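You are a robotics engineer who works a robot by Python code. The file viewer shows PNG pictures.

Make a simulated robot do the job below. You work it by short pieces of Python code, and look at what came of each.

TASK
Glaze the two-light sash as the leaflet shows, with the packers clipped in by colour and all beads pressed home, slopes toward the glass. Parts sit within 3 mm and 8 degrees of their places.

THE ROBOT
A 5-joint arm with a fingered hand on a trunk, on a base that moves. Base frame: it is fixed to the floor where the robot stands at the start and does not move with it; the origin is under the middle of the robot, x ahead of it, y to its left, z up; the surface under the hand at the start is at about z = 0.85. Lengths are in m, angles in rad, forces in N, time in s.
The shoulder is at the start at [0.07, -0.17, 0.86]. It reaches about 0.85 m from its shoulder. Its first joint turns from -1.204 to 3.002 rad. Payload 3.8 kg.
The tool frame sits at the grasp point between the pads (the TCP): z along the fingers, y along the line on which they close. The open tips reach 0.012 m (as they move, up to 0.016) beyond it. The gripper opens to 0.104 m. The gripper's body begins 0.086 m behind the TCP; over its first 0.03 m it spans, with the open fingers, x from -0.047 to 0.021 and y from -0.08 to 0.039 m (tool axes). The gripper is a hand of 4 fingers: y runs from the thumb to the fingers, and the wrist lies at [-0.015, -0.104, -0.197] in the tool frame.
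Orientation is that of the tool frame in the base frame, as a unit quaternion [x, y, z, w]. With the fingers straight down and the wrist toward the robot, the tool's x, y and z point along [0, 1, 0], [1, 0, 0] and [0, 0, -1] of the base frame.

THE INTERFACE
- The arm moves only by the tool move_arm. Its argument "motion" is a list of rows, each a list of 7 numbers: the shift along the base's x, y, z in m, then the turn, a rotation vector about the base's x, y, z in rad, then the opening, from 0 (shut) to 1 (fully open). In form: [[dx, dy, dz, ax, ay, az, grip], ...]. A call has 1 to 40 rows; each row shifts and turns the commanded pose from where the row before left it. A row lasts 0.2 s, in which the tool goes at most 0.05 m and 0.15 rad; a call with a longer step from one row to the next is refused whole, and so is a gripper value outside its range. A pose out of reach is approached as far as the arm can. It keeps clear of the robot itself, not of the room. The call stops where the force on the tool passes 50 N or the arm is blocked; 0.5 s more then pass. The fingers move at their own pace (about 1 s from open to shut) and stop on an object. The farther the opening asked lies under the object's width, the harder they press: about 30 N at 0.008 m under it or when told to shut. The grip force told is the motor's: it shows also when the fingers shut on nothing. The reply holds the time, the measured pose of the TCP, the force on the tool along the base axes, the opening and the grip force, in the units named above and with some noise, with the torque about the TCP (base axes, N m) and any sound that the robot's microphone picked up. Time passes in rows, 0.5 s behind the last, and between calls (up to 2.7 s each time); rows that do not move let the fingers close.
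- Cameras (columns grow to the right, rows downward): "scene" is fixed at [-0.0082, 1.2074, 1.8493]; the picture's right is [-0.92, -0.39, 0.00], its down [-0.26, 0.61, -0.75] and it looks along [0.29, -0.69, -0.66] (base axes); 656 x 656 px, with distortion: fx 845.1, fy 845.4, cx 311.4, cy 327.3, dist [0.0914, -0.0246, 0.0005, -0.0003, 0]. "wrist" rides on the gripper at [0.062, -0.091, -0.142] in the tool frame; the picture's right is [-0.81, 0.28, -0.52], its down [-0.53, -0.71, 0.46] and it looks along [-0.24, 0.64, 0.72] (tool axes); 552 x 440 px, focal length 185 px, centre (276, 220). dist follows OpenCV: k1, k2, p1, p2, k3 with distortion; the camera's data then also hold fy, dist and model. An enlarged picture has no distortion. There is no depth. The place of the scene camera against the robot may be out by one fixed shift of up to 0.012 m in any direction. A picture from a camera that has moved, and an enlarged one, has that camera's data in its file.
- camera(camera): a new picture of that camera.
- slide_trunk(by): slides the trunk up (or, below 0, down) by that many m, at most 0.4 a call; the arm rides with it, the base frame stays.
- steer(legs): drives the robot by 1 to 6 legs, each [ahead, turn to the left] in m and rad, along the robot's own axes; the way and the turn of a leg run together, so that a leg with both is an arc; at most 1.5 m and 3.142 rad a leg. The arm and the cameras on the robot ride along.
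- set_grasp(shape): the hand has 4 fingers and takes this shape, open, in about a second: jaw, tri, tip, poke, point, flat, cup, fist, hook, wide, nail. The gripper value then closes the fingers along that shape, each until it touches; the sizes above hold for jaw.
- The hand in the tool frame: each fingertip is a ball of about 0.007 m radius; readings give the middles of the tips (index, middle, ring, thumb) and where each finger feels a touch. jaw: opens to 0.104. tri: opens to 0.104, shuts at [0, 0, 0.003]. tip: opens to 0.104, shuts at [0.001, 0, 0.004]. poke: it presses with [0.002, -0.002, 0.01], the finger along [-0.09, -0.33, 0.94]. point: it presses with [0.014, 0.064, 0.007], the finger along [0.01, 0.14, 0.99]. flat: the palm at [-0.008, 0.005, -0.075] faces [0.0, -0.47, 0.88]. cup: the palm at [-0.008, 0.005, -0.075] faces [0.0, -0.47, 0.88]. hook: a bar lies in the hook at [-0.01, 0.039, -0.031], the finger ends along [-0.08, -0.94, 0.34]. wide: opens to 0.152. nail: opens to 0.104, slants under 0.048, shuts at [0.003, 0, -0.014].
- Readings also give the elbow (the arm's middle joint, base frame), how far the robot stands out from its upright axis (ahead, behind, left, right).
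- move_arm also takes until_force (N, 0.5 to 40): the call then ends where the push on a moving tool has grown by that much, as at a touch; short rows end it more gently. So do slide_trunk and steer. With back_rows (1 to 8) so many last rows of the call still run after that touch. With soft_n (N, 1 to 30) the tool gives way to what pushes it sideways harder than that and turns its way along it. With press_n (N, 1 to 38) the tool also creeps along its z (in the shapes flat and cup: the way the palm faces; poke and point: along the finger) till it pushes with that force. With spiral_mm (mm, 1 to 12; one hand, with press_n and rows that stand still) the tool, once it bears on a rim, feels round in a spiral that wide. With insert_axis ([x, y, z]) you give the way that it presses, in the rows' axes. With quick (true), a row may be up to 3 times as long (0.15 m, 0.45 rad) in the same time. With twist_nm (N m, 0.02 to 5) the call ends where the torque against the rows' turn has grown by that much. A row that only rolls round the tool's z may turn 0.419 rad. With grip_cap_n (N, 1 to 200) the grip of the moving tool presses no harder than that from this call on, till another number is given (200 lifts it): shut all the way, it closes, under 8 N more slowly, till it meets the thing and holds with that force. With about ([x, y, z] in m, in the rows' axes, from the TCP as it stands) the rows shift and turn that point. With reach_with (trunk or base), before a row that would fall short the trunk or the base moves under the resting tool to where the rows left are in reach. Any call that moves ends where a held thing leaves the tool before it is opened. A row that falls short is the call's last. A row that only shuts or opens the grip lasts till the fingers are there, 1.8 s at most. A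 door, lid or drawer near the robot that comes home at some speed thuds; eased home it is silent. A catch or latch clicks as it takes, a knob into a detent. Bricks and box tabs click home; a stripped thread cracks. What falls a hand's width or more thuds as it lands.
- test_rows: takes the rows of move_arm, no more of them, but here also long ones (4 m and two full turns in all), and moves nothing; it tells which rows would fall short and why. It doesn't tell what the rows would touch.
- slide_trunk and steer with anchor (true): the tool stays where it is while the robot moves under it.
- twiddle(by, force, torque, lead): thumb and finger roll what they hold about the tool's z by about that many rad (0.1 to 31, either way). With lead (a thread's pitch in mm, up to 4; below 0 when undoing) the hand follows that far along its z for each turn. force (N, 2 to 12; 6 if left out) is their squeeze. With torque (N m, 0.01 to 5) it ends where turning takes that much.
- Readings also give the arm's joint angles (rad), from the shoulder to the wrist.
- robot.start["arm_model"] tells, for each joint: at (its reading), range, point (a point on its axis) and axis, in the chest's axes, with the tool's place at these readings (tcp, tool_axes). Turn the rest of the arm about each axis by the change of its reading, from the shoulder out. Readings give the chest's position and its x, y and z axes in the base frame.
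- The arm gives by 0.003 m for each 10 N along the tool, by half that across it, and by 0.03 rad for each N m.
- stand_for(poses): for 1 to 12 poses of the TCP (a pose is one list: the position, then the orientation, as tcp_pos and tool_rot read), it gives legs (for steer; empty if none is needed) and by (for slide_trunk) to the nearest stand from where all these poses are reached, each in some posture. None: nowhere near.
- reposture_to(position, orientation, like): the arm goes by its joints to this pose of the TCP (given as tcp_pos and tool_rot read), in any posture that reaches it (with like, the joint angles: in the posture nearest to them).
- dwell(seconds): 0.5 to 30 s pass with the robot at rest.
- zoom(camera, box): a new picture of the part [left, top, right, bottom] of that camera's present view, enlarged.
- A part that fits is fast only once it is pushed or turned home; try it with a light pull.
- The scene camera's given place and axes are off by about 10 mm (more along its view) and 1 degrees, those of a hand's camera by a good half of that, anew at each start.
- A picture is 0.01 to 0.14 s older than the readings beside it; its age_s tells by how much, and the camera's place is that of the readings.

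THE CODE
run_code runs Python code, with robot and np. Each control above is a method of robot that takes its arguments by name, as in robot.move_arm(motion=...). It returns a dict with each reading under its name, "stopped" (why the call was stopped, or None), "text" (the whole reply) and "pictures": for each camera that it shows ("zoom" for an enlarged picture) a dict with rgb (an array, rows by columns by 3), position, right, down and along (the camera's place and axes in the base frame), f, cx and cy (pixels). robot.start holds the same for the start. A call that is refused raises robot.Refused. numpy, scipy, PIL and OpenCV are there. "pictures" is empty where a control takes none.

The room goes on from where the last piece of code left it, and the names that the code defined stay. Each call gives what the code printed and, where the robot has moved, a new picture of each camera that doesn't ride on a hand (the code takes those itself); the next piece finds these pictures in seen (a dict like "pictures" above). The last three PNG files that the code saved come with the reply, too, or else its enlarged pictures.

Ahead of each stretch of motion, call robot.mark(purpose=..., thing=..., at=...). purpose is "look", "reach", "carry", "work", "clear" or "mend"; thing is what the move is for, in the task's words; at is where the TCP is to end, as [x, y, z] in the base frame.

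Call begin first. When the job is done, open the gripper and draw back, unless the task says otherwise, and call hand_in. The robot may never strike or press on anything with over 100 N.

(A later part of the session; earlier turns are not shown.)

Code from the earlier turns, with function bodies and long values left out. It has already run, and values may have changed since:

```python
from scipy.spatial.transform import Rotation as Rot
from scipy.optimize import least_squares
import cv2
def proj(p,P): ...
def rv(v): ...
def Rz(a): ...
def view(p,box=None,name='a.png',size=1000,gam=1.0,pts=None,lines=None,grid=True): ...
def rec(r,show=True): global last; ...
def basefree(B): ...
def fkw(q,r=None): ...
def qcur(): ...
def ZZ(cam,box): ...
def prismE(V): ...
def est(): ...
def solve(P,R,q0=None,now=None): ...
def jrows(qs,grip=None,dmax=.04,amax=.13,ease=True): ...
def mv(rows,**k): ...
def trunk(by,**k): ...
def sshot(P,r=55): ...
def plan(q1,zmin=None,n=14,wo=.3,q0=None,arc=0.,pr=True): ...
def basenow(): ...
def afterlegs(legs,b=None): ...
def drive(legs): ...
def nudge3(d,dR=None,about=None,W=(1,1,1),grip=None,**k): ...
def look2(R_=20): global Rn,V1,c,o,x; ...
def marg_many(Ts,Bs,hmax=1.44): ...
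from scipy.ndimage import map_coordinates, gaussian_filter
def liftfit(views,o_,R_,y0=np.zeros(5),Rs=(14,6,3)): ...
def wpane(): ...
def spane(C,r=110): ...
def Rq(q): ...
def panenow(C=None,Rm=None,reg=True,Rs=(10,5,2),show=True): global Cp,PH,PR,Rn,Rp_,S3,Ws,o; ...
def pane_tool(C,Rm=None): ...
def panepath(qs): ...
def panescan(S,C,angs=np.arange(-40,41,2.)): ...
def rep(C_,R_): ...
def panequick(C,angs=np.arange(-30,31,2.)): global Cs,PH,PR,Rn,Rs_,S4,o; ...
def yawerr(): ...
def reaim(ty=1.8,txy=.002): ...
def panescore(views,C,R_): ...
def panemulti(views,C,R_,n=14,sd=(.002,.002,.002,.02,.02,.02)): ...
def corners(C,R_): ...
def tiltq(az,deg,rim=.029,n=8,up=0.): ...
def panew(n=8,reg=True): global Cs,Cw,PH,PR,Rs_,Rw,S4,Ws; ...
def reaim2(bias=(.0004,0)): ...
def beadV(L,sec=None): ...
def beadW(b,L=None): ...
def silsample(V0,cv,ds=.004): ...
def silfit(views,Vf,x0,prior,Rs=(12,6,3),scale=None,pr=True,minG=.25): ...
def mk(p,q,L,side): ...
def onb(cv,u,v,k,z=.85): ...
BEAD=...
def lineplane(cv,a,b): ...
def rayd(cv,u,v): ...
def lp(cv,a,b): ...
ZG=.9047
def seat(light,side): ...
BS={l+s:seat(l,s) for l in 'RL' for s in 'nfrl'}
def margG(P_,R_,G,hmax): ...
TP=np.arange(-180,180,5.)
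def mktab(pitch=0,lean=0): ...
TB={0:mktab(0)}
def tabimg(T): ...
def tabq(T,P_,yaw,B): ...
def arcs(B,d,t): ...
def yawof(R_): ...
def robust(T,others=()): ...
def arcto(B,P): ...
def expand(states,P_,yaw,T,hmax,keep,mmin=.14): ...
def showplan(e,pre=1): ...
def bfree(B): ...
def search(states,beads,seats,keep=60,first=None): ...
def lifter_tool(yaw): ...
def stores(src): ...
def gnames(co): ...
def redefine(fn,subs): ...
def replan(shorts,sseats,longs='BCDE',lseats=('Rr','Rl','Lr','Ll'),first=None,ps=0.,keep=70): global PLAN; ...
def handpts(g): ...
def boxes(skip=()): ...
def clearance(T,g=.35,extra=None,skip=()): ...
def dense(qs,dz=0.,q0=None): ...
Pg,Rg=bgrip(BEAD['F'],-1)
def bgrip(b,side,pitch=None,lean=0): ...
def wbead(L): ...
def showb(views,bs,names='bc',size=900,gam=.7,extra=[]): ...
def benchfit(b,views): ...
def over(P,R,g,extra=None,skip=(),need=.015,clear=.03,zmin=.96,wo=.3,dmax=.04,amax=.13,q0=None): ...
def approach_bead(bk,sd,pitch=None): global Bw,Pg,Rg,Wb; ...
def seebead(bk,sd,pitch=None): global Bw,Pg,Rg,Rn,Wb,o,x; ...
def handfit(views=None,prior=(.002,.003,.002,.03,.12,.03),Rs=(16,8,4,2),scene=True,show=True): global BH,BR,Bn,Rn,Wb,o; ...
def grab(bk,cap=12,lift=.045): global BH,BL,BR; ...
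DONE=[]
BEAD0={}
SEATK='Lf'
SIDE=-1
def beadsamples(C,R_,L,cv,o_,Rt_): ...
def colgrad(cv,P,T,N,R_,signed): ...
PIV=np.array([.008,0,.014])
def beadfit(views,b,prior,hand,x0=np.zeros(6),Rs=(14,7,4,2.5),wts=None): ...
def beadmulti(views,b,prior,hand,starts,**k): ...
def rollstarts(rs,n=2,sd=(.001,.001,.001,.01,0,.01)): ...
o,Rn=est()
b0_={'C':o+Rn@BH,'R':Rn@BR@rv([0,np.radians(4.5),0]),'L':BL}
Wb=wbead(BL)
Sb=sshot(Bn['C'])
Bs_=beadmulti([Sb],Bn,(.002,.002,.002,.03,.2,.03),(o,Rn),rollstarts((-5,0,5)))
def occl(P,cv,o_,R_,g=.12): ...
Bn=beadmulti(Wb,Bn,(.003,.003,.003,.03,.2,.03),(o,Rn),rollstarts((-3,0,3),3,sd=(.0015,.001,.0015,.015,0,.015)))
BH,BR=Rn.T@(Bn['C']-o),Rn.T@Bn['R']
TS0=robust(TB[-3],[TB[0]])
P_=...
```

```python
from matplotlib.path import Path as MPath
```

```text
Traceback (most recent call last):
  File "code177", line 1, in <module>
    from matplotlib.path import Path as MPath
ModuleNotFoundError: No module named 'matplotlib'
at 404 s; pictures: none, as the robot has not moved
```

```python
THM=np.zeros((440,552),np.uint8);cv2.fillPoly(THM,[np.array([(263,262),(270,254),(285,254),(294,256),(296,235),(330,190),(552,150),(552,440),(400,296),(373,257),(335,281),(325,286),(315,293),(303,293),(291,287),(282,287),(264,279)],np.int32)],1)
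occl_s=occl
def occl(P,cv,o_,R_,g=.12):
    if cv['cam']!='wrist': return occl_s(P,cv,o_,R_,g)
    D=P-cv['position'];z=np.maximum(D@cv['along'],1e-3);u=276+185*(D@cv['right'])/z;v=220+185*(D@cv['down'])/z
    return THM[np.clip(v.astype(int),0,439),np.clip(u.astype(int),0,551)]>0
Bn=beadmulti(Wb,Bn,(.003,.003,.003,.03,.2,.03),(o,Rn),rollstarts((-3,0,3),3,sd=(.0015,.001,.0015,.015,0,.015)))
P_=beadsamples(Bn['C'],Bn['R'],BL,Wb[1],o,Rn)[0];view(Wb[1],name='c.png',size=900,gam=.7,lines=prismE(beadW(Bn)),pts=list(Bn['C']+P_@Bn['R'].T));showb(Wb[:1],[Bn],'b')
BH,BR=Rn.T@(Bn['C']-o),Rn.T@Bn['R'];print(np.round(BR,3),BH)
TS6=robust(TB[6]);TS6[0][:,:,(TP<-25)&(TP>-70)]=-1
for st in ('Rf','Lf'):
    P_,R_=bgrip(BS[st],-1,6);S_=expand([(0.,basenow(),1.33,[],-97.)],P_,yawof(R_),TS6,1.42,6,.12)
    for s in S_: L_,_,B,m_,h_,ps=s[3][-1];print(st,'cost %.1f'%s[0],np.round(L_*[1,57.3,1,57.3],2),np.round(B*[1,1,57.3],3),'m %.2f h %.2f psi %.0f'%(m_,h_,ps))
```

```text
score 78 of 97 (next [78, 78, 78, 78]) moved mm [0.7 0.1 1.4] deg (tip, roll, yaw) [ 0.7  0.5 -0.3] sd [0.19 0.11 0.33 0.35 0.33 0.19]
[[ 0.017 -1.     0.026]
 [-0.998 -0.019 -0.06 ]
 [ 0.06  -0.025 -0.998]] [0.0001 0.0073 0.018 ]
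Rf cost 9.6 [ -0.    75.5    0.23 -72.64] [ 0.03   0.39  17.501] m 0.19 h 1.32 psi -17
Rf cost 9.6 [  0.29  74.73   0.   -79.37] [ 0.07   0.43  10.001] m 0.21 h 1.31 psi -9
Rf cost 9.6 [  0.26  63.14   0.   -67.79] [ 0.07   0.39  10.001] m 0.19 h 1.28 psi -9
Rf cost 10.0 [ -0.    86.27   0.28 -83.41] [ 0.03   0.43  17.501] m 0.20 h 1.34 psi -17
Rf cost 10.3 [  -0.     95.99    0.39 -100.63] [ 0.07   0.51  10.001] m 0.24 h 1.35 psi -9
Rf cost 10.4 [ -0.    84.48   0.37 -96.63] [0.11 0.47 2.5 ] m 0.22 h 1.30 psi -2
Lf cost 11.0 [  0.16 -82.07   0.   144.93] [ 0.03   0.15  77.506] m 0.23 h 1.38 psi -77
Lf cost 11.4 [  0.   124.9   -0.3  -47.03] [ 0.03  -0.05  92.507] m 0.15 h 1.40 psi -92
Lf cost 11.7 [   0.12 -100.77    0.    163.63] [-0.01   0.15  77.506] m 0.26 h 1.42 psi -77
Lf cost 12.7 [  0.16 -82.07   0.   152.43] [ 0.03   0.15  85.006] m 0.14 h 1.42 psi -84
Lf cost 13.2 [  -0.    138.16    0.57 -127.8 ] [-0.09   0.67  25.002] m 0.16 h 1.32 psi -24
at 404 s; pictures: c.png, b.png
```

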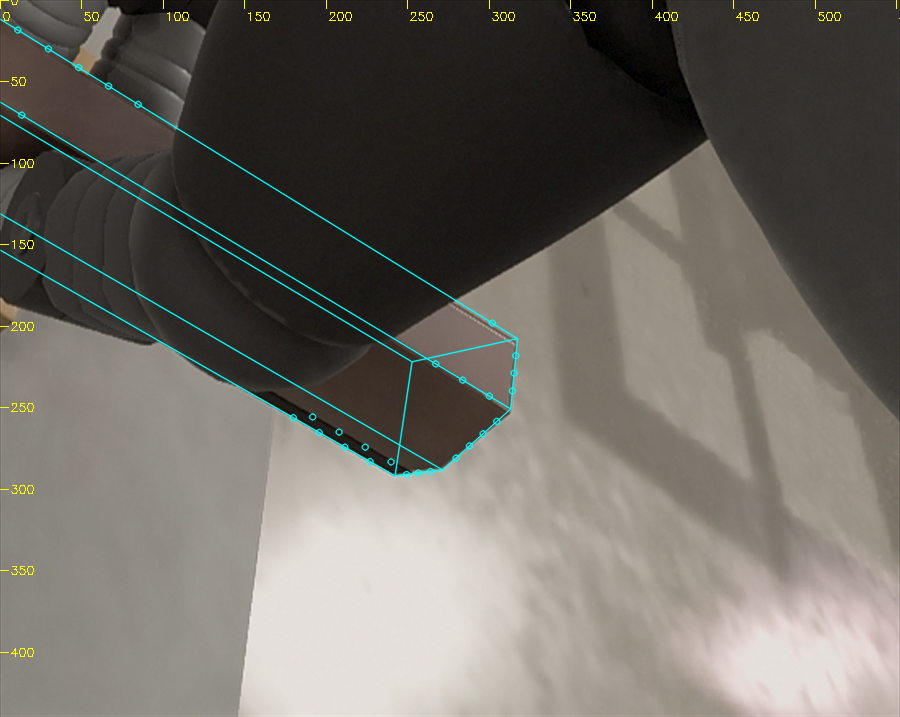

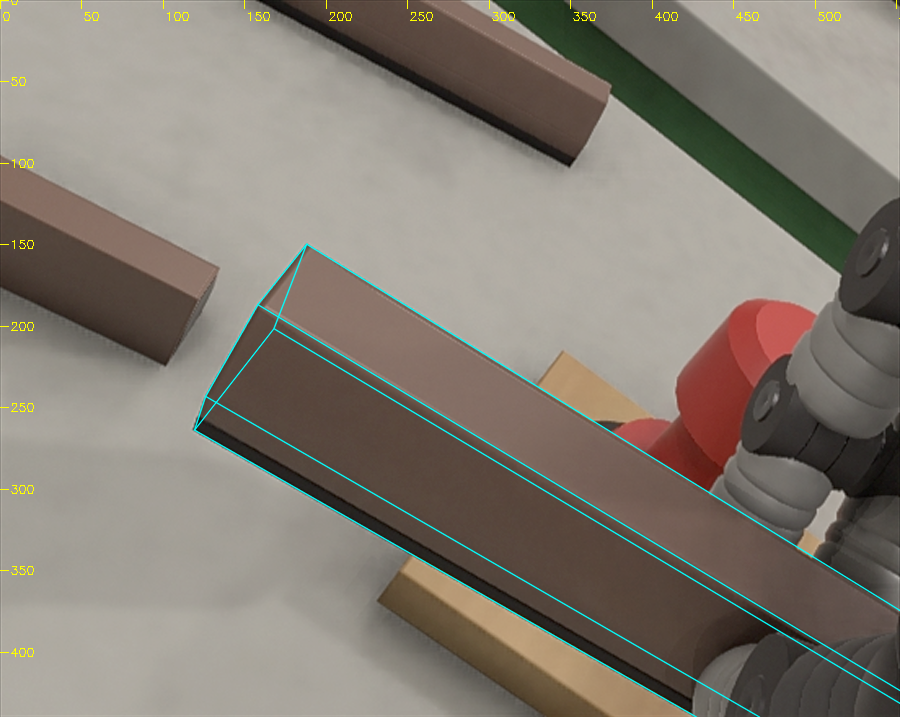

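```python
def beadextra(): return np.array([[*(BH+BR@[.009,v,.011]),.0135] for v in np.linspace(-BL/2+.008,BL/2-.008,9)])
def sweep(legs,p=None,R_=None,b=None,dz=0.):
    b=basenow() if b is None else b
    if p is None: p,R_=fkw(qcur())
    pl=Rz(-b[2])@(p-[b[0],b[1],0]);Rl=Rz(-b[2])@R_;T=[]
    for d,t in legs:
        for u in np.linspace(0,1,25): B=arcs(b,d*u,t*u);T.append((Rz(B[2])@pl+[B[0],B[1],dz],Rz(B[2])@Rl))
        b=arcs(b,d,t)
    return T
def seat_tool(st,roll=0.,off=(0,0,0),tip=0.):
    """tool pose that holds the bead over its seat; roll>0 leans its top toward the glass; off is the heel's offset in the seat's axes"""
    s=BS[st];Rb=s['R']@rv([0,np.radians(roll),0])@rv([np.radians(tip),0,0]);C=s['C']+s['R']@np.array(off,float);R_=Rb@BR.T;return C-R_@BH,R_
SEATK='Rf';Ps,Rs=seat_tool(SEATK,7,(.002,0,.002));print(Ps,np.degrees(np.arccos(-Rs[2,2])),yawof(Rs))
legs=[(.29,np.radians(75)),(0,np.radians(-81))];B1=afterlegs(legs);print(B1*[1,1,57.3])
print(marg_many([(Ps,Rs),seat_tool(SEATK,0),bgrip(BEAD['G'],-1,6)],[B1],1.46)[:2])
for dz in (0,.03,.06): print('drive first',dz,clearance(sweep(legs,dz=dz),.12,beadextra()))
b0=basenow();Tr=lambda P_,R_:(Rz(b0[2]-B1[2])@(P_-[B1[0],B1[1],0])+[b0[0],b0[1],0],Rz(b0[2]-B1[2])@R_)
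Pv,Rv=Tr(Ps,Rs);q,dh=solve(Pv,Rv);print(q,dh);p1,R1=fkw(q)
print('swing first',clearance(sweep(legs,p1,R1),.12,beadextra()),clearance(dense(plan(q,zmin=.96)),.12,beadextra()))
```

```text
[0.5427 0.0999 0.9242] 3.8365812372275263 2.0361453655355604
[0.0667 0.4269 8.6442]
(array([[0.2738, 0.1447, 0.0601]]), array([[1.3051, 1.3202, 1.445 ]]))
drive first 0 {'leaflet': 0.0, 'ledge': 0.003, 'sash': 0.015}
drive first 0.03 {'leaflet': 0.015, 'ledge': 0.033, 'sash': 0.045}
drive first 0.06 {'leaflet': 0.03, 'ledge': 0.063, 'sash': 0.075}
[-0.8766  1.827   2.0337 -0.5207  1.9287] -0.10297196213722244
plan: turn-off 6.0 deg, max tilt 12.0, zmin 0.961, step max 0.09 mean 0.09, side 0.010
swing first {'leaflet': 0.074, 'ledge': 0.081, 'sash': 0.089} {'lifter': 0.055, 'sash': 0.07, 'block': 0.078}
at 404 s; pictures: none, as the robot has not moved
```

```python
Bs=[np.array([x_,y_,np.radians(t_)]) for x_ in (-.02,0,.02,.04,.06) for y_ in (.38,.41,.44,.47) for t_ in (0,3,6,9,12)]
m_,h_,q_=marg_many([(Ps,Rs),seat_tool(SEATK,2),bgrip(BEAD['G'],-1,10)],Bs,1.44);sc_=np.minimum(np.minimum(m_[:,0],m_[:,1]+.06),m_[:,2]+.04);i=np.argsort(-sc_)[:4]
for j in i: print(np.round(Bs[j]*[1,1,57.3],2),m_[j],h_[j])
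B1=Bs[i[0]];d,t=arcto(basenow(),B1);legs=[(float(d),float(t)),(0,float(B1[2]-basenow()[2]-t))];print(legs)
def swingdrive(P_,R_,legs,g,extra=None,zover=.05,**k):
    B1=afterlegs(legs);b0=basenow();Rd=Rz(b0[2]-B1[2]);Pv,Rv=Rd@(P_-[B1[0],B1[1],0])+[b0[0],b0[1],0],Rd@R_
    over(Pv,Rv,g,extra,clear=zover,**k);cl=clearance(sweep(legs),g if extra is None else .12,extra);print('drive',cl);assert min(cl.values())>.012
    drive(legs)
def inhand(show=True,rs=(-3,0,3),reg=True):
    global Wb,Bn,BH,BR,o,Rn
    if reg: look2()
    else: o,Rn=est()
    Wb=wbead(BL);b={'C':o+Rn@BH,'R':Rn@BR,'L':BL}
    Bn=beadmulti(Wb,b,(.0015,.002,.0015,.02,.1,.02),(o,Rn),rollstarts(rs,2,sd=(.0007,.0007,.0007,.01,0,.01)),Rs=(10,6,4,2.5));BH,BR=Rn.T@(Bn['C']-o),Rn.T@Bn['R'];seatrep(Bn)
    if show: showb(Wb,[Bn])
def seatrep(b,st=None):
    s=BS[st or SEATK];E=(b['C']+np.array([[0,-b['L']/2,0],[0,b['L']/2,0]])@b['R'].T-s['C'])@s['R'];d=s['R'].T@(b['C']-s['C'])
    print('bead at: off wall %.1f, along %.1f, up %.1f mm;'%tuple(d*1e3),'tip, roll, yaw',np.round(np.degrees(Rot.from_matrix(s['R'].T@b['R']).as_rotvec()),1),'heel ends (off wall, up)',np.round(E[:,[0,2]]*1e3,1).tolist());return d
robot.mark(purpose='carry',thing='short bead',at=[float(v) for v in Ps])
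swingdrive(Ps,Rs,legs,0.,beadextra())
inhand();print(last['fingertips'])
```

```text
[0.02 0.47 0.  ] [0.3209 0.2393 0.2568] [1.2251 1.2411 1.3758]
[0.06 0.44 0.  ] [0.3172 0.2364 0.2832] [1.2432 1.2594 1.3692]
[0.04 0.44 0.  ] [0.3206 0.2212 0.3036] [1.2305 1.248  1.3641]
[0.   0.44 3.  ] [0.2958 0.2123 0.2749] [1.2298 1.2477 1.3713]
[(0.32242216053499123, 1.761761853669169), (0, -2.0173397904415187)]
up 0.000 {'lifter': 0.054, 'block': 0.078, 'bench': 0.083} max tilt 16
t 408.2 tcp [0.5028, -0.0098, 1.1082] F [0.4, 0.7, -0.3] w 0.0108 ff 12.0 chest 1.4053 {'touch': [[0.0085, 0.006, 0.0042], [-0.0088, 0.0058, 0.0048], None, [0.0005, -0.0102, 0.0055]]}
drive {'leaflet': 0.104, 'ledge': 0.158, 'sash': 0.169}
t 416.7 tcp [0.2151, 1.0676, 1.1086] F [0.0, 0.0, -0.6] w 0.0102 ff 11.8 chest 1.4049 {'stopped': "stopped in leg 1: the robot was blocked (the scanner: something stands in the base's way); the commanded pose is now the measured one", 'touch': [[0.0085, 0.0047, 0.0041], [-0.009, 0.0063, 0.0032], None, [-0.0007, -0.0093, 0.0051]], 'stops so far': 1, 'stopped in leg 1': "the robot was blocked (the scanner: something stands in the base's way); the commanded pose is now the measured one"}
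base [  0.0287   0.4525 108.4209]
Traceback (most recent call last):
  File "code180", line 20, in <module>
    swingdrive(Ps,Rs,legs,0.,beadextra())
    ~~~~~~~~~~^^^^^^^^^^^^^^^^^^^^^^^^^^^
  File "code180", line 8, in swingdrive
    drive(legs)
    ~~~~~^^^^^^
  File "code63", line 3, in drive
    r=rec(robot.steer(legs=[[float(a),float(b)] for a,b in legs]),False);brief(r);print('base',basenow()*[1,1,57.296]);assert r['stopped'] is None
                                                                                                                              ^^^^^^^^^^^^^^^^^^^^
AssertionError
at 417 s; pictures: scene
```

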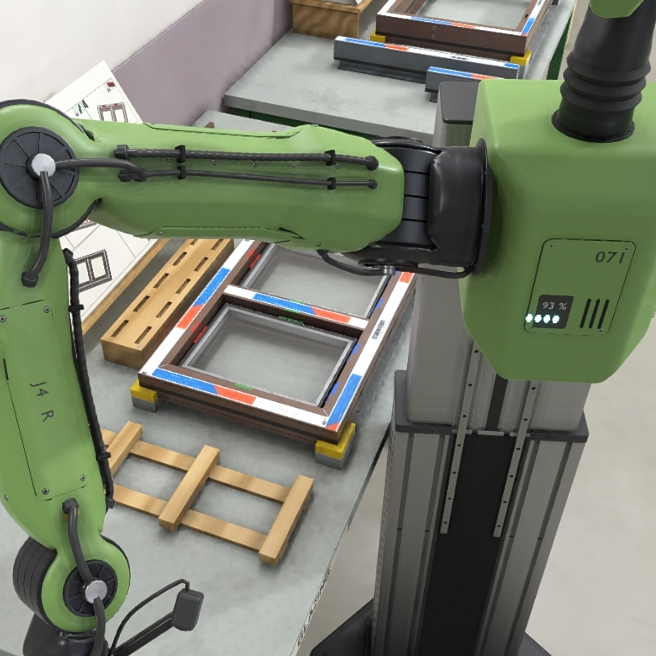

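```python
def pathfree(legs):
    b=basenow();m=9
    for d,t in legs:
        B=np.array([arcs(b,d*u,t*u) for u in np.linspace(.1,1,19)]);m=min(m,basefree(np.c_[B[:,:2],np.degrees(B[:,2])]).min());b=arcs(b,d,t)
    return m
drive0=drive
def drive(legs):
    m=pathfree(legs);assert m>.008,('base path',m);drive0(legs)
legs=[(0,-basenow()[2])];print(pathfree(legs),clearance(sweep(legs),.12,beadextra()))
drive(legs)
inhand();print(last['fingertips'])
```

```text
0.020059094778094838 {'leaflet': 0.093, 'ledge': 0.158, 'sash': 0.169}
t 421.7 tcp [0.5561, 0.0844, 1.1077] F [-0.7, -0.8, -0.7] w 0.011 ff 11.3 chest 1.4045 {'touch': [[0.0081, 0.0067, 0.0031], [-0.0089, 0.0073, 0.0039], None, [-0.0001, -0.0087, 0.0046]], 'stops so far': 1}
base [0.0298 0.4497 0.1948]
reg pts 34 lines 149 rms 0.21 off mm [-0.5819  1.0075  0.5572] mrad [ 0.1424 -1.3142  2.2242]
score 62 of 94 (next [61, 61, 61, 61]) moved mm [-1.3  0.5 -0.8] deg (tip, roll, yaw) [-0.3  0.5  2.1] sd [0.21 0.12 0.36 0.38 0.47 0.18]
bead at: off wall -12.6, along 16.2, up 185.4 mm; tip, roll, yaw [-0.6  7.8  2.3] heel ends (off wall, up) [[-9.6, 185.9], [-15.7, 184.8]]
[[0.0088, 0.0102, 0.0048], [-0.009, 0.0105, 0.0037], [-0.0249, -0.0039, -0.0652], [-0.0007, -0.0143, 0.0017]]
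at 422 s; pictures: scene, b.png, c.png
```

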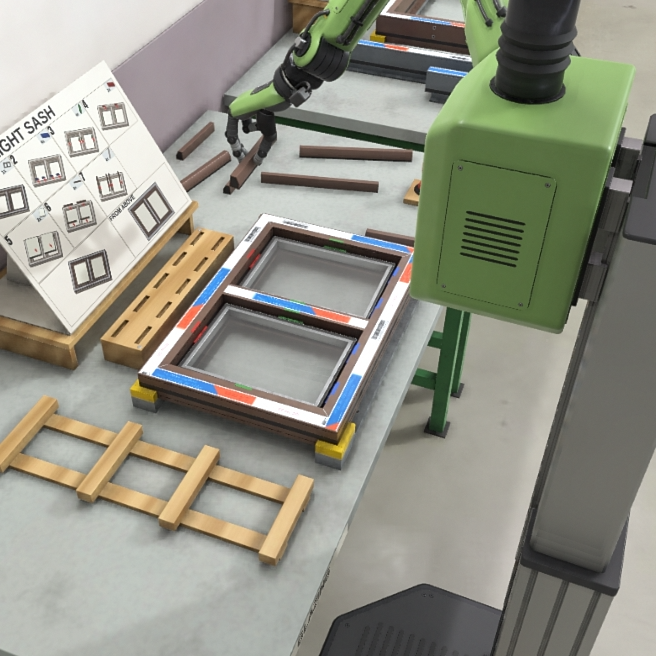

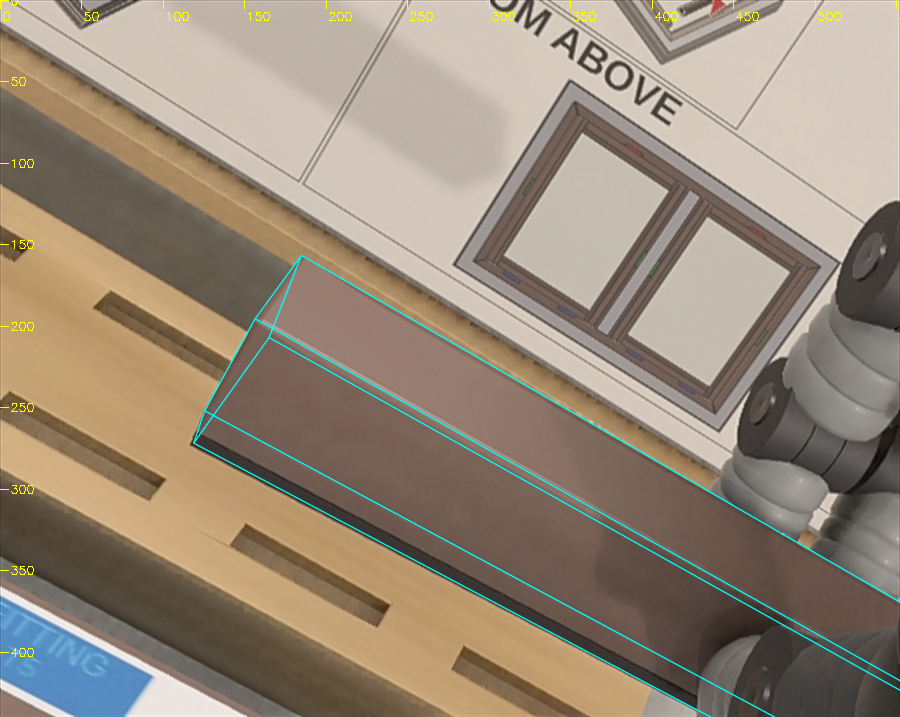

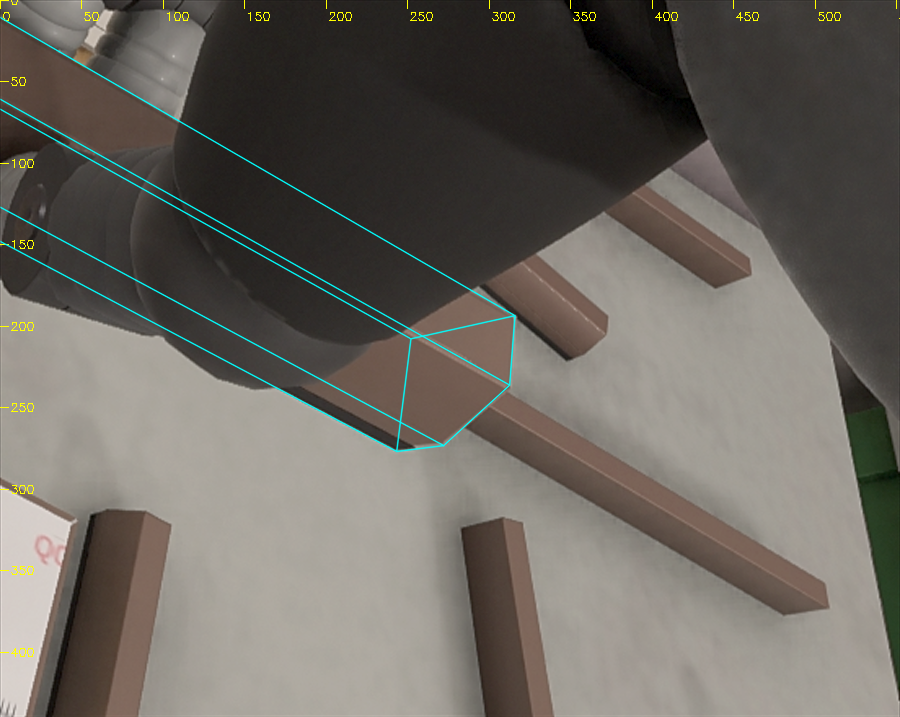

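```python
view(ZZ('wrist',[225,170,295,230]),name='a.png',size=1000,gam=.7,grid=False)
def toseat(roll,off,tip=0.,dmax=.012):
    P_,R_=seat_tool(SEATK,roll,off,tip);q,dh=solve(P_,R_,q0=qcur());rows,path=jrows([q],dmax=dmax,amax=.04);mv(rows)
def heelz():
    o_,R_=est();return (o_+R_@BH)[2]-ZG
toseat(6,(.002,0,0));trunk(.020-heelz());inhand()
```

```text
t 423.0 tcp [0.5404, 0.0993, 1.0893] F [-0.1, 0.5, -0.7] w 0.011 ff 11.8 chest 1.4053 {'touch': [[0.009, 0.0064, 0.0042], [-0.0086, 0.0074, 0.0041], None, [-0.0001, -0.0092, 0.0045]], 'stops so far': 1}
t 425.2 tcp [0.5421, 0.0992, 0.9427] F [0.7, -0.4, -0.7] w 0.0094 ff 12.2 chest 1.2584 {'touch': [[0.0091, 0.0065, 0.004], [-0.0072, 0.0053, 0.0046], None, [0.0007, -0.0092, 0.0052]], 'stops so far': 1}
reg pts 18 lines 84 rms 0.28 off mm [-0.7418  1.3246 -0.1079] mrad [ 0.3571 -0.1473  1.3459]
score 69 of 99 (next [68, 68, 68, 67]) moved mm [ 0.6 -0.5  0. ] deg (tip, roll, yaw) [-1.1  0.6 -1.3] sd [0.22 0.12 0.37 0.38 0.43 0.18]
bead at: off wall 3.5, along -0.6, up 19.5 mm; tip, roll, yaw [-1.2  6.7 -1.4] heel ends (off wall, up) [[1.7, 21.2], [5.3, 17.8]]
at 425 s; pictures: scene, a.png, b.png, c.png
```

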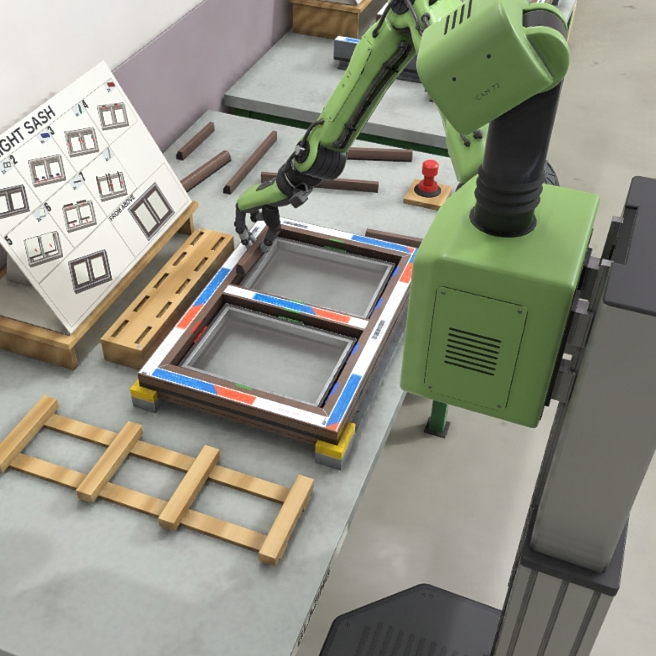

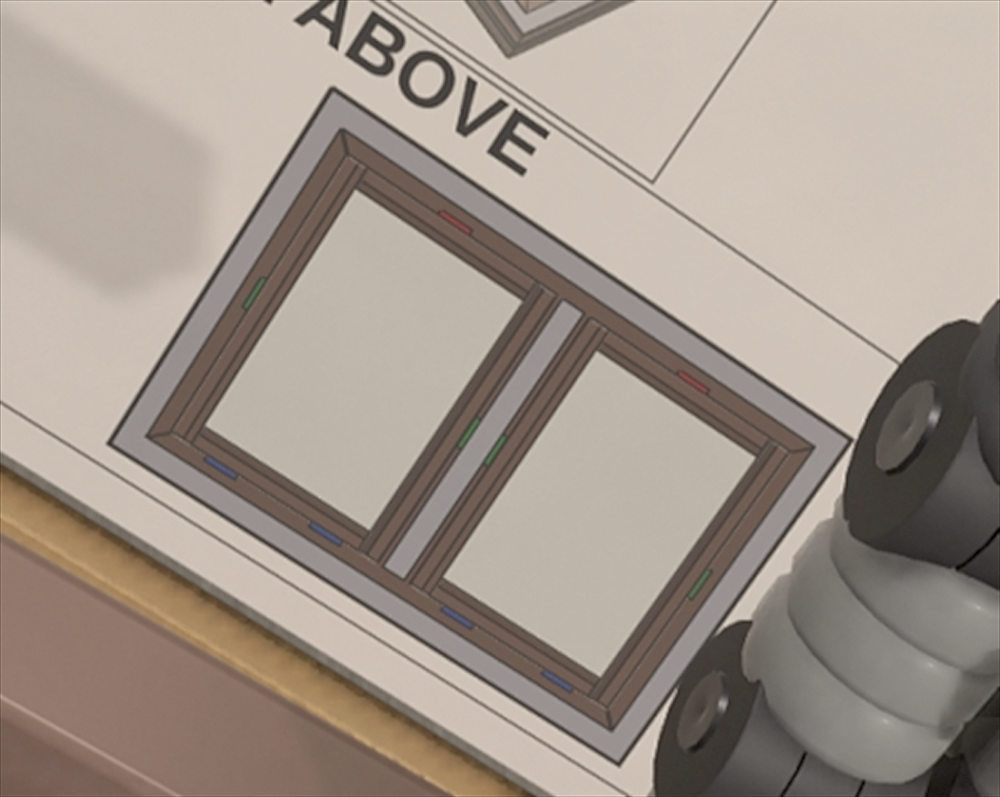

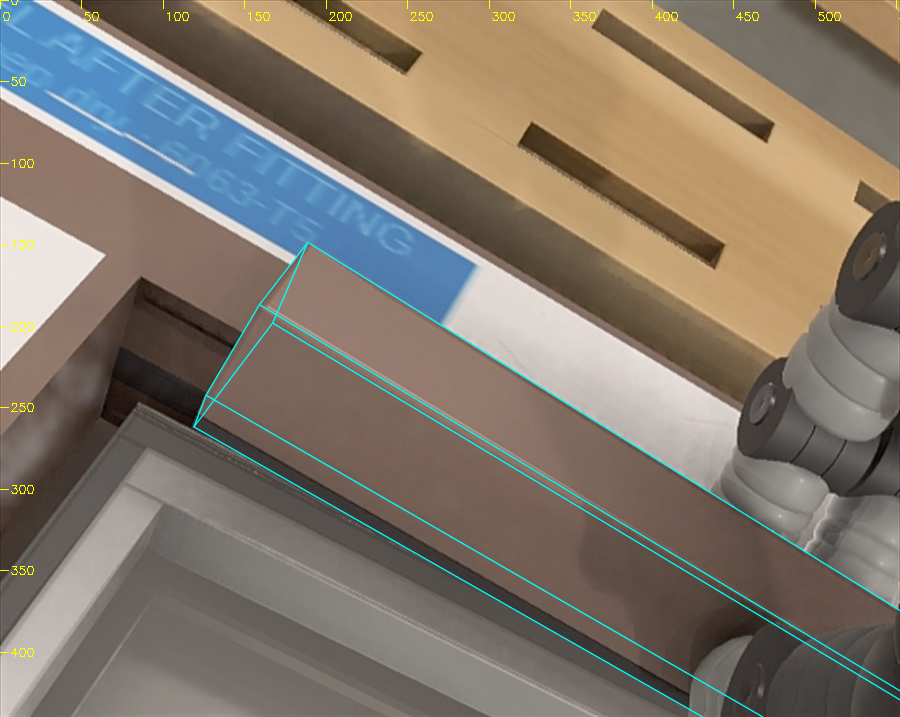

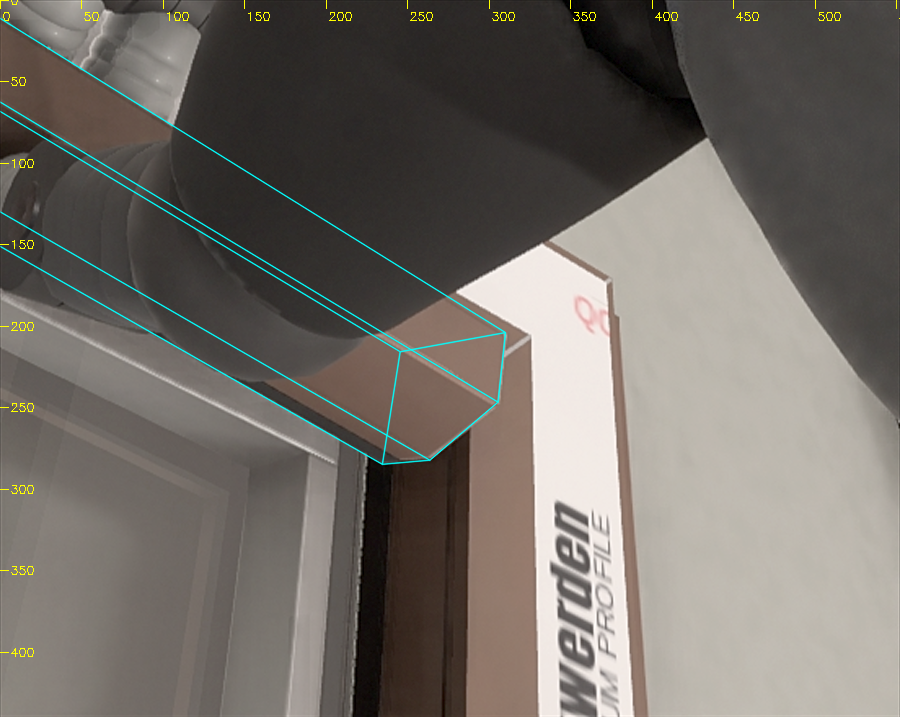

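```python
r=trunk(-.012,until_force=3);inhand(show=False)
d=seatrep(Bn);Sx=BS[SEATK]['R']
nudge3(Sx@np.array([-d[0]-.0005,-d[1],0]),about=BH);inhand()
```

```text
t 426.6 tcp [0.5428, 0.0997, 0.9311] F [0.6, -0.5, -0.5] w 0.0094 ff 11.9 chest 1.2452 {'touch': [[0.0094, 0.0059, 0.0037], [-0.008, 0.0059, 0.0039], None, [0.0003, -0.0088, 0.0047]], 'stops so far': 1}
reg pts 19 lines 94 rms 0.17 off mm [0.5012 1.1392 0.696 ] mrad [ 0.2546 -1.4372  1.742 ]
score 63 of 97 (next [63, 63, 63, 62]) moved mm [0.  0.3 0.4] deg (tip, roll, yaw) [-0.3  0.8  0.9] sd [0.22 0.11 0.39 0.4  0.49 0.17]
bead at: off wall 4.1, along -0.0, up 7.2 mm; tip, roll, yaw [-1.6  7.6 -0.4] heel ends (off wall, up) [[3.6, 9.3], [4.5, 5.1]]
bead at: off wall 4.1, along -0.0, up 7.2 mm; tip, roll, yaw [-1.6  7.6 -0.4] heel ends (off wall, up) [[3.6, 9.3], [4.5, 5.1]]
turn given up (deg) [-0.2341  0.3789 -0.1932]
t 427.4 tcp [0.546, 0.1003, 0.931] F [0.0, -0.1, -0.5] w 0.0094 ff 11.8 chest 1.2453 {'touch': [[0.0099, 0.0058, 0.004], [-0.0081, 0.0055, 0.0033], None, [-0.0005, -0.0091, 0.0057]], 'stops so far': 1}
reg pts 18 lines 92 rms 0.22 off mm [-0.3169  1.2404 -0.3551] mrad [ 0.6458 -1.3624  1.5274]
score 65 of 95 (next [64, 64, 64, 64]) moved mm [0.3 0.1 0.4] deg (tip, roll, yaw) [-0.4 -0.7  0. ] sd [0.21 0.1  0.37 0.37 0.42 0.17]
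bead at: off wall -0.2, along 0.0, up 7.6 mm; tip, roll, yaw [-1.8  6.2 -0.4] heel ends (off wall, up) [[-0.6, 10.0], [0.2, 5.3]]
at 427 s; pictures: scene, b.png, c.png
```

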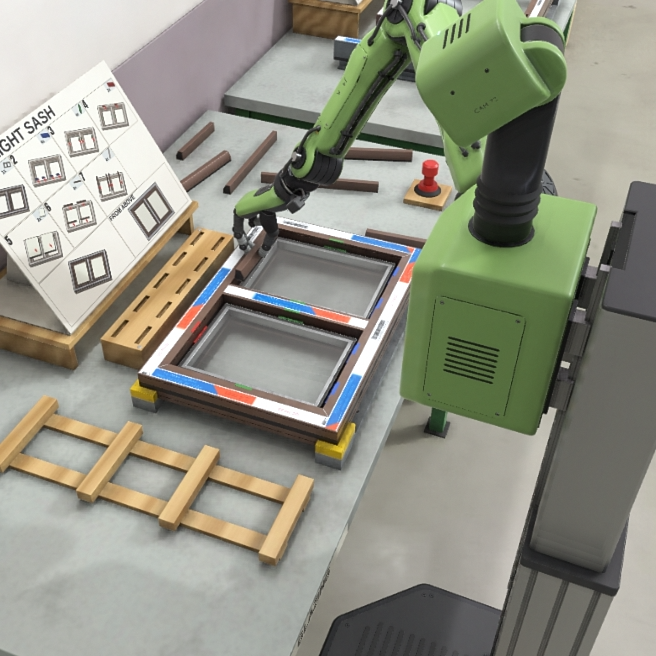

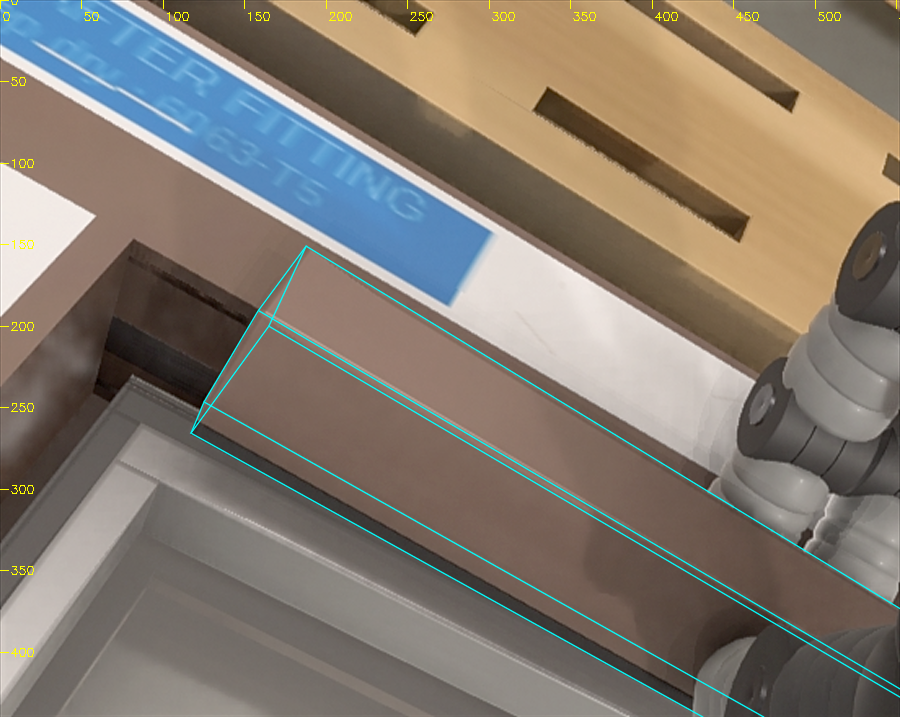

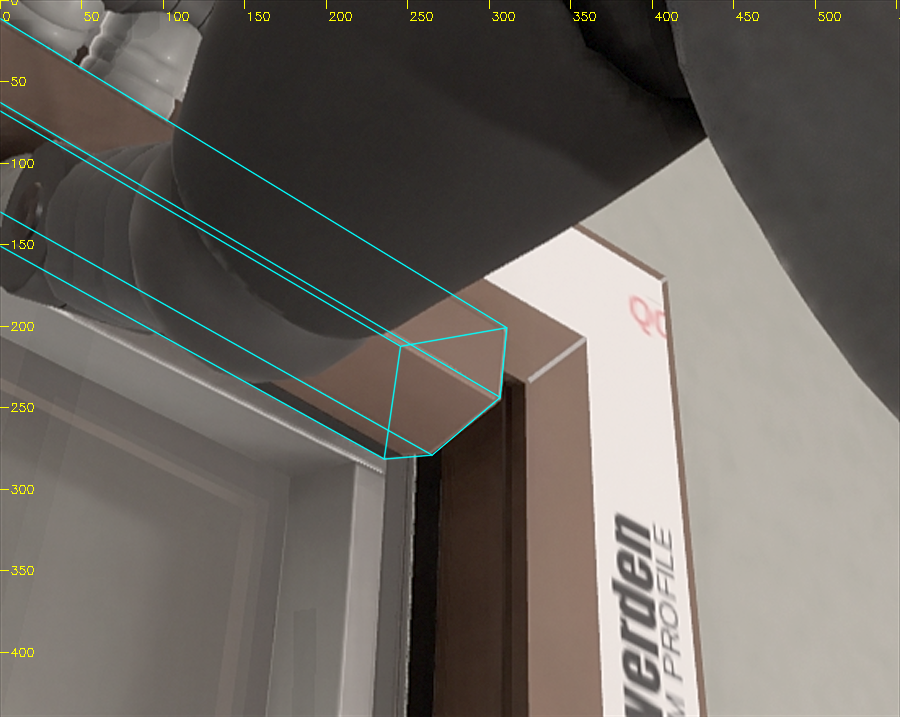

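```python
r=trunk(-.010,until_force=4);print(r['torque']);inhand()
```

```text
t 428.4 tcp [0.546, 0.0989, 0.93] F [-1.1, 0.0, 1.0] w 0.0095 ff 12.0 chest 1.2425 {'stopped': 'the force on the tool changed by as much as was asked; the commanded pose is now the measured one', 'touch': [[0.0081, 0.0044, 0.0036], [-0.0087, 0.0064, 0.0055], None, [0.0003, -0.0091, 0.0051]], 'stops so far': 1}
[0.0, 0.0, -0.05]
reg pts 17 lines 91 rms 0.16 off mm [ 0.474   2.5065 -0.2733] mrad [ 1.5071 -2.8145  2.672 ]
score 65 of 97 (next [65, 64, 64, 64]) moved mm [0.7 0.1 0.1] deg (tip, roll, yaw) [ 0.3  2.1 -0.2] sd [0.2  0.11 0.37 0.38 0.42 0.17]
bead at: off wall -0.5, along 0.2, up 7.0 mm; tip, roll, yaw [-1.5  8.7 -0.6] heel ends (off wall, up) [[-1.1, 9.1], [0.1, 4.9]]
at 428 s; pictures: scene, b.png, c.png
```

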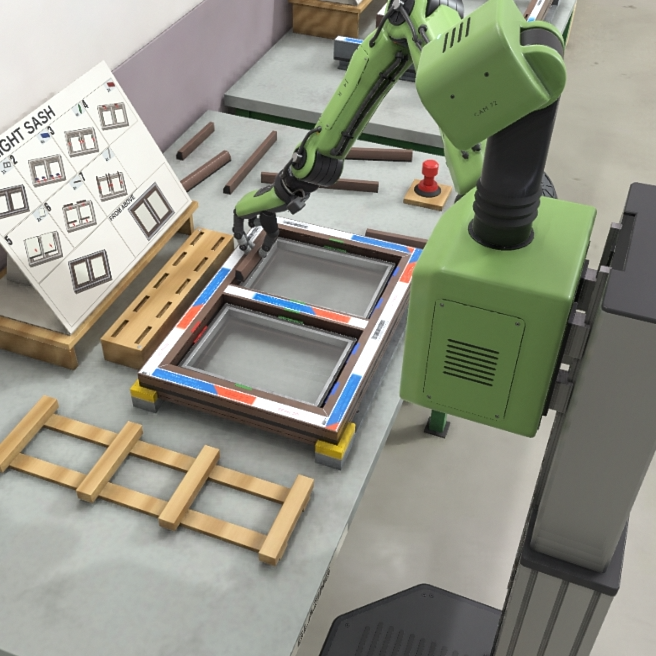

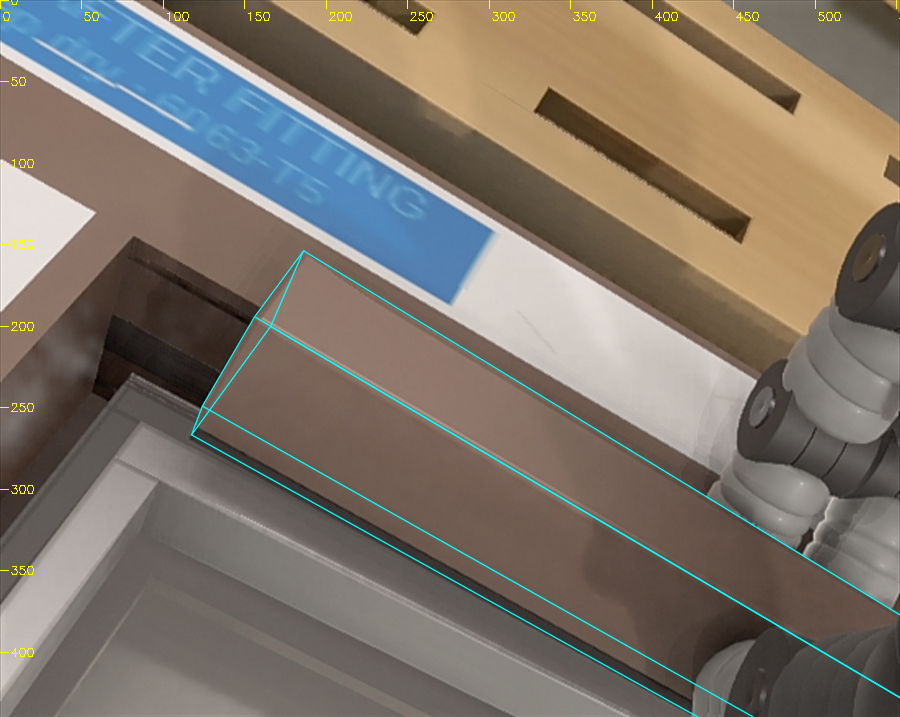

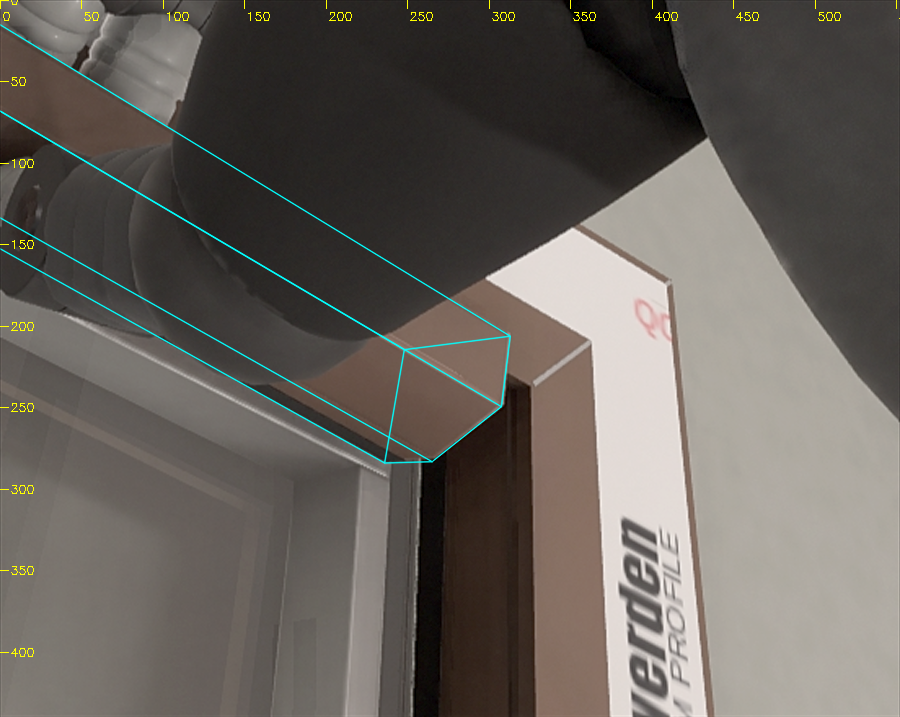

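```python
robot.mark(purpose='clear',thing='short bead',at=[.546,.099,.948])
r=mv([[0,0,0,0,0,0,.24]]);print(r.get('heard'))
trunk(.016)
def lying(st=None,up=.002,show=True,prior=(.002,.002,.003,.02,.06,.01),scene=True):
    global Wb,Bn,Sb
    st=st or SEATK;look2();s=BS[st];Wb=wbead(s['L']);b={'C':s['C']+s['R']@[.0005,0,up],'R':s['R'],'L':s['L']};Sb=sshot(s['C']+[0,0,.01],55 if s['L']<.2 else 85)
    rng=np.random.default_rng(2);starts=[np.array([0,0,dz,0,0,0])+rng.normal(size=6)*[.0007,.0007,0,.005,.02,.005]*(i>0) for dz in (-.002,0,.002) for i in range(2)]
    Bn=beadmulti(Wb+([Sb] if scene else []),b,prior,(o,Rn),starts,Rs=(10,6,4,2.5));d=seatrep(Bn,st)
    if show: showb(Wb,[Bn]);showb([Sb],[Bn],'a')
    return d
lying()
```

```text
t 429.7 tcp [0.5465, 0.0989, 0.9299] F [0.8, 0.7, 2.6] w 0.0257 ff 0.0 chest 1.2430 {'mean force': [-0.64, -0.01, 1.24], 'touch': [None, [-0.013, 0.0186, 0.0115], None, None], 'stops so far': 1}
None
t 430.7 tcp [0.5476, 0.0978, 0.9454] F [0.0, -0.2, 0.2] w 0.0252 ff 0.0 chest 1.2590 {'stops so far': 1}
reg pts 20 lines 105 rms 0.23 off mm [-1.5515  0.579  -0.6895] mrad [ 1.3802 -1.069   0.3151]
score 134 of 212 (next [117, 72, 71, 57]) moved mm [ 2.9  0.4 -1.2] deg (tip, roll, yaw) [ 0.2  1.3 -1.2] sd [0.08 0.07 0.14 0.13 0.3  0.07]
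bead at: off wall 3.1, along 0.6, up 0.9 mm; tip, roll, yaw [ 0.2  1.3 -1.2] heel ends (off wall, up) [[1.5, 0.7], [4.7, 1.2]]
at 431 s; pictures: scene, b.png, c.png, a.png
```

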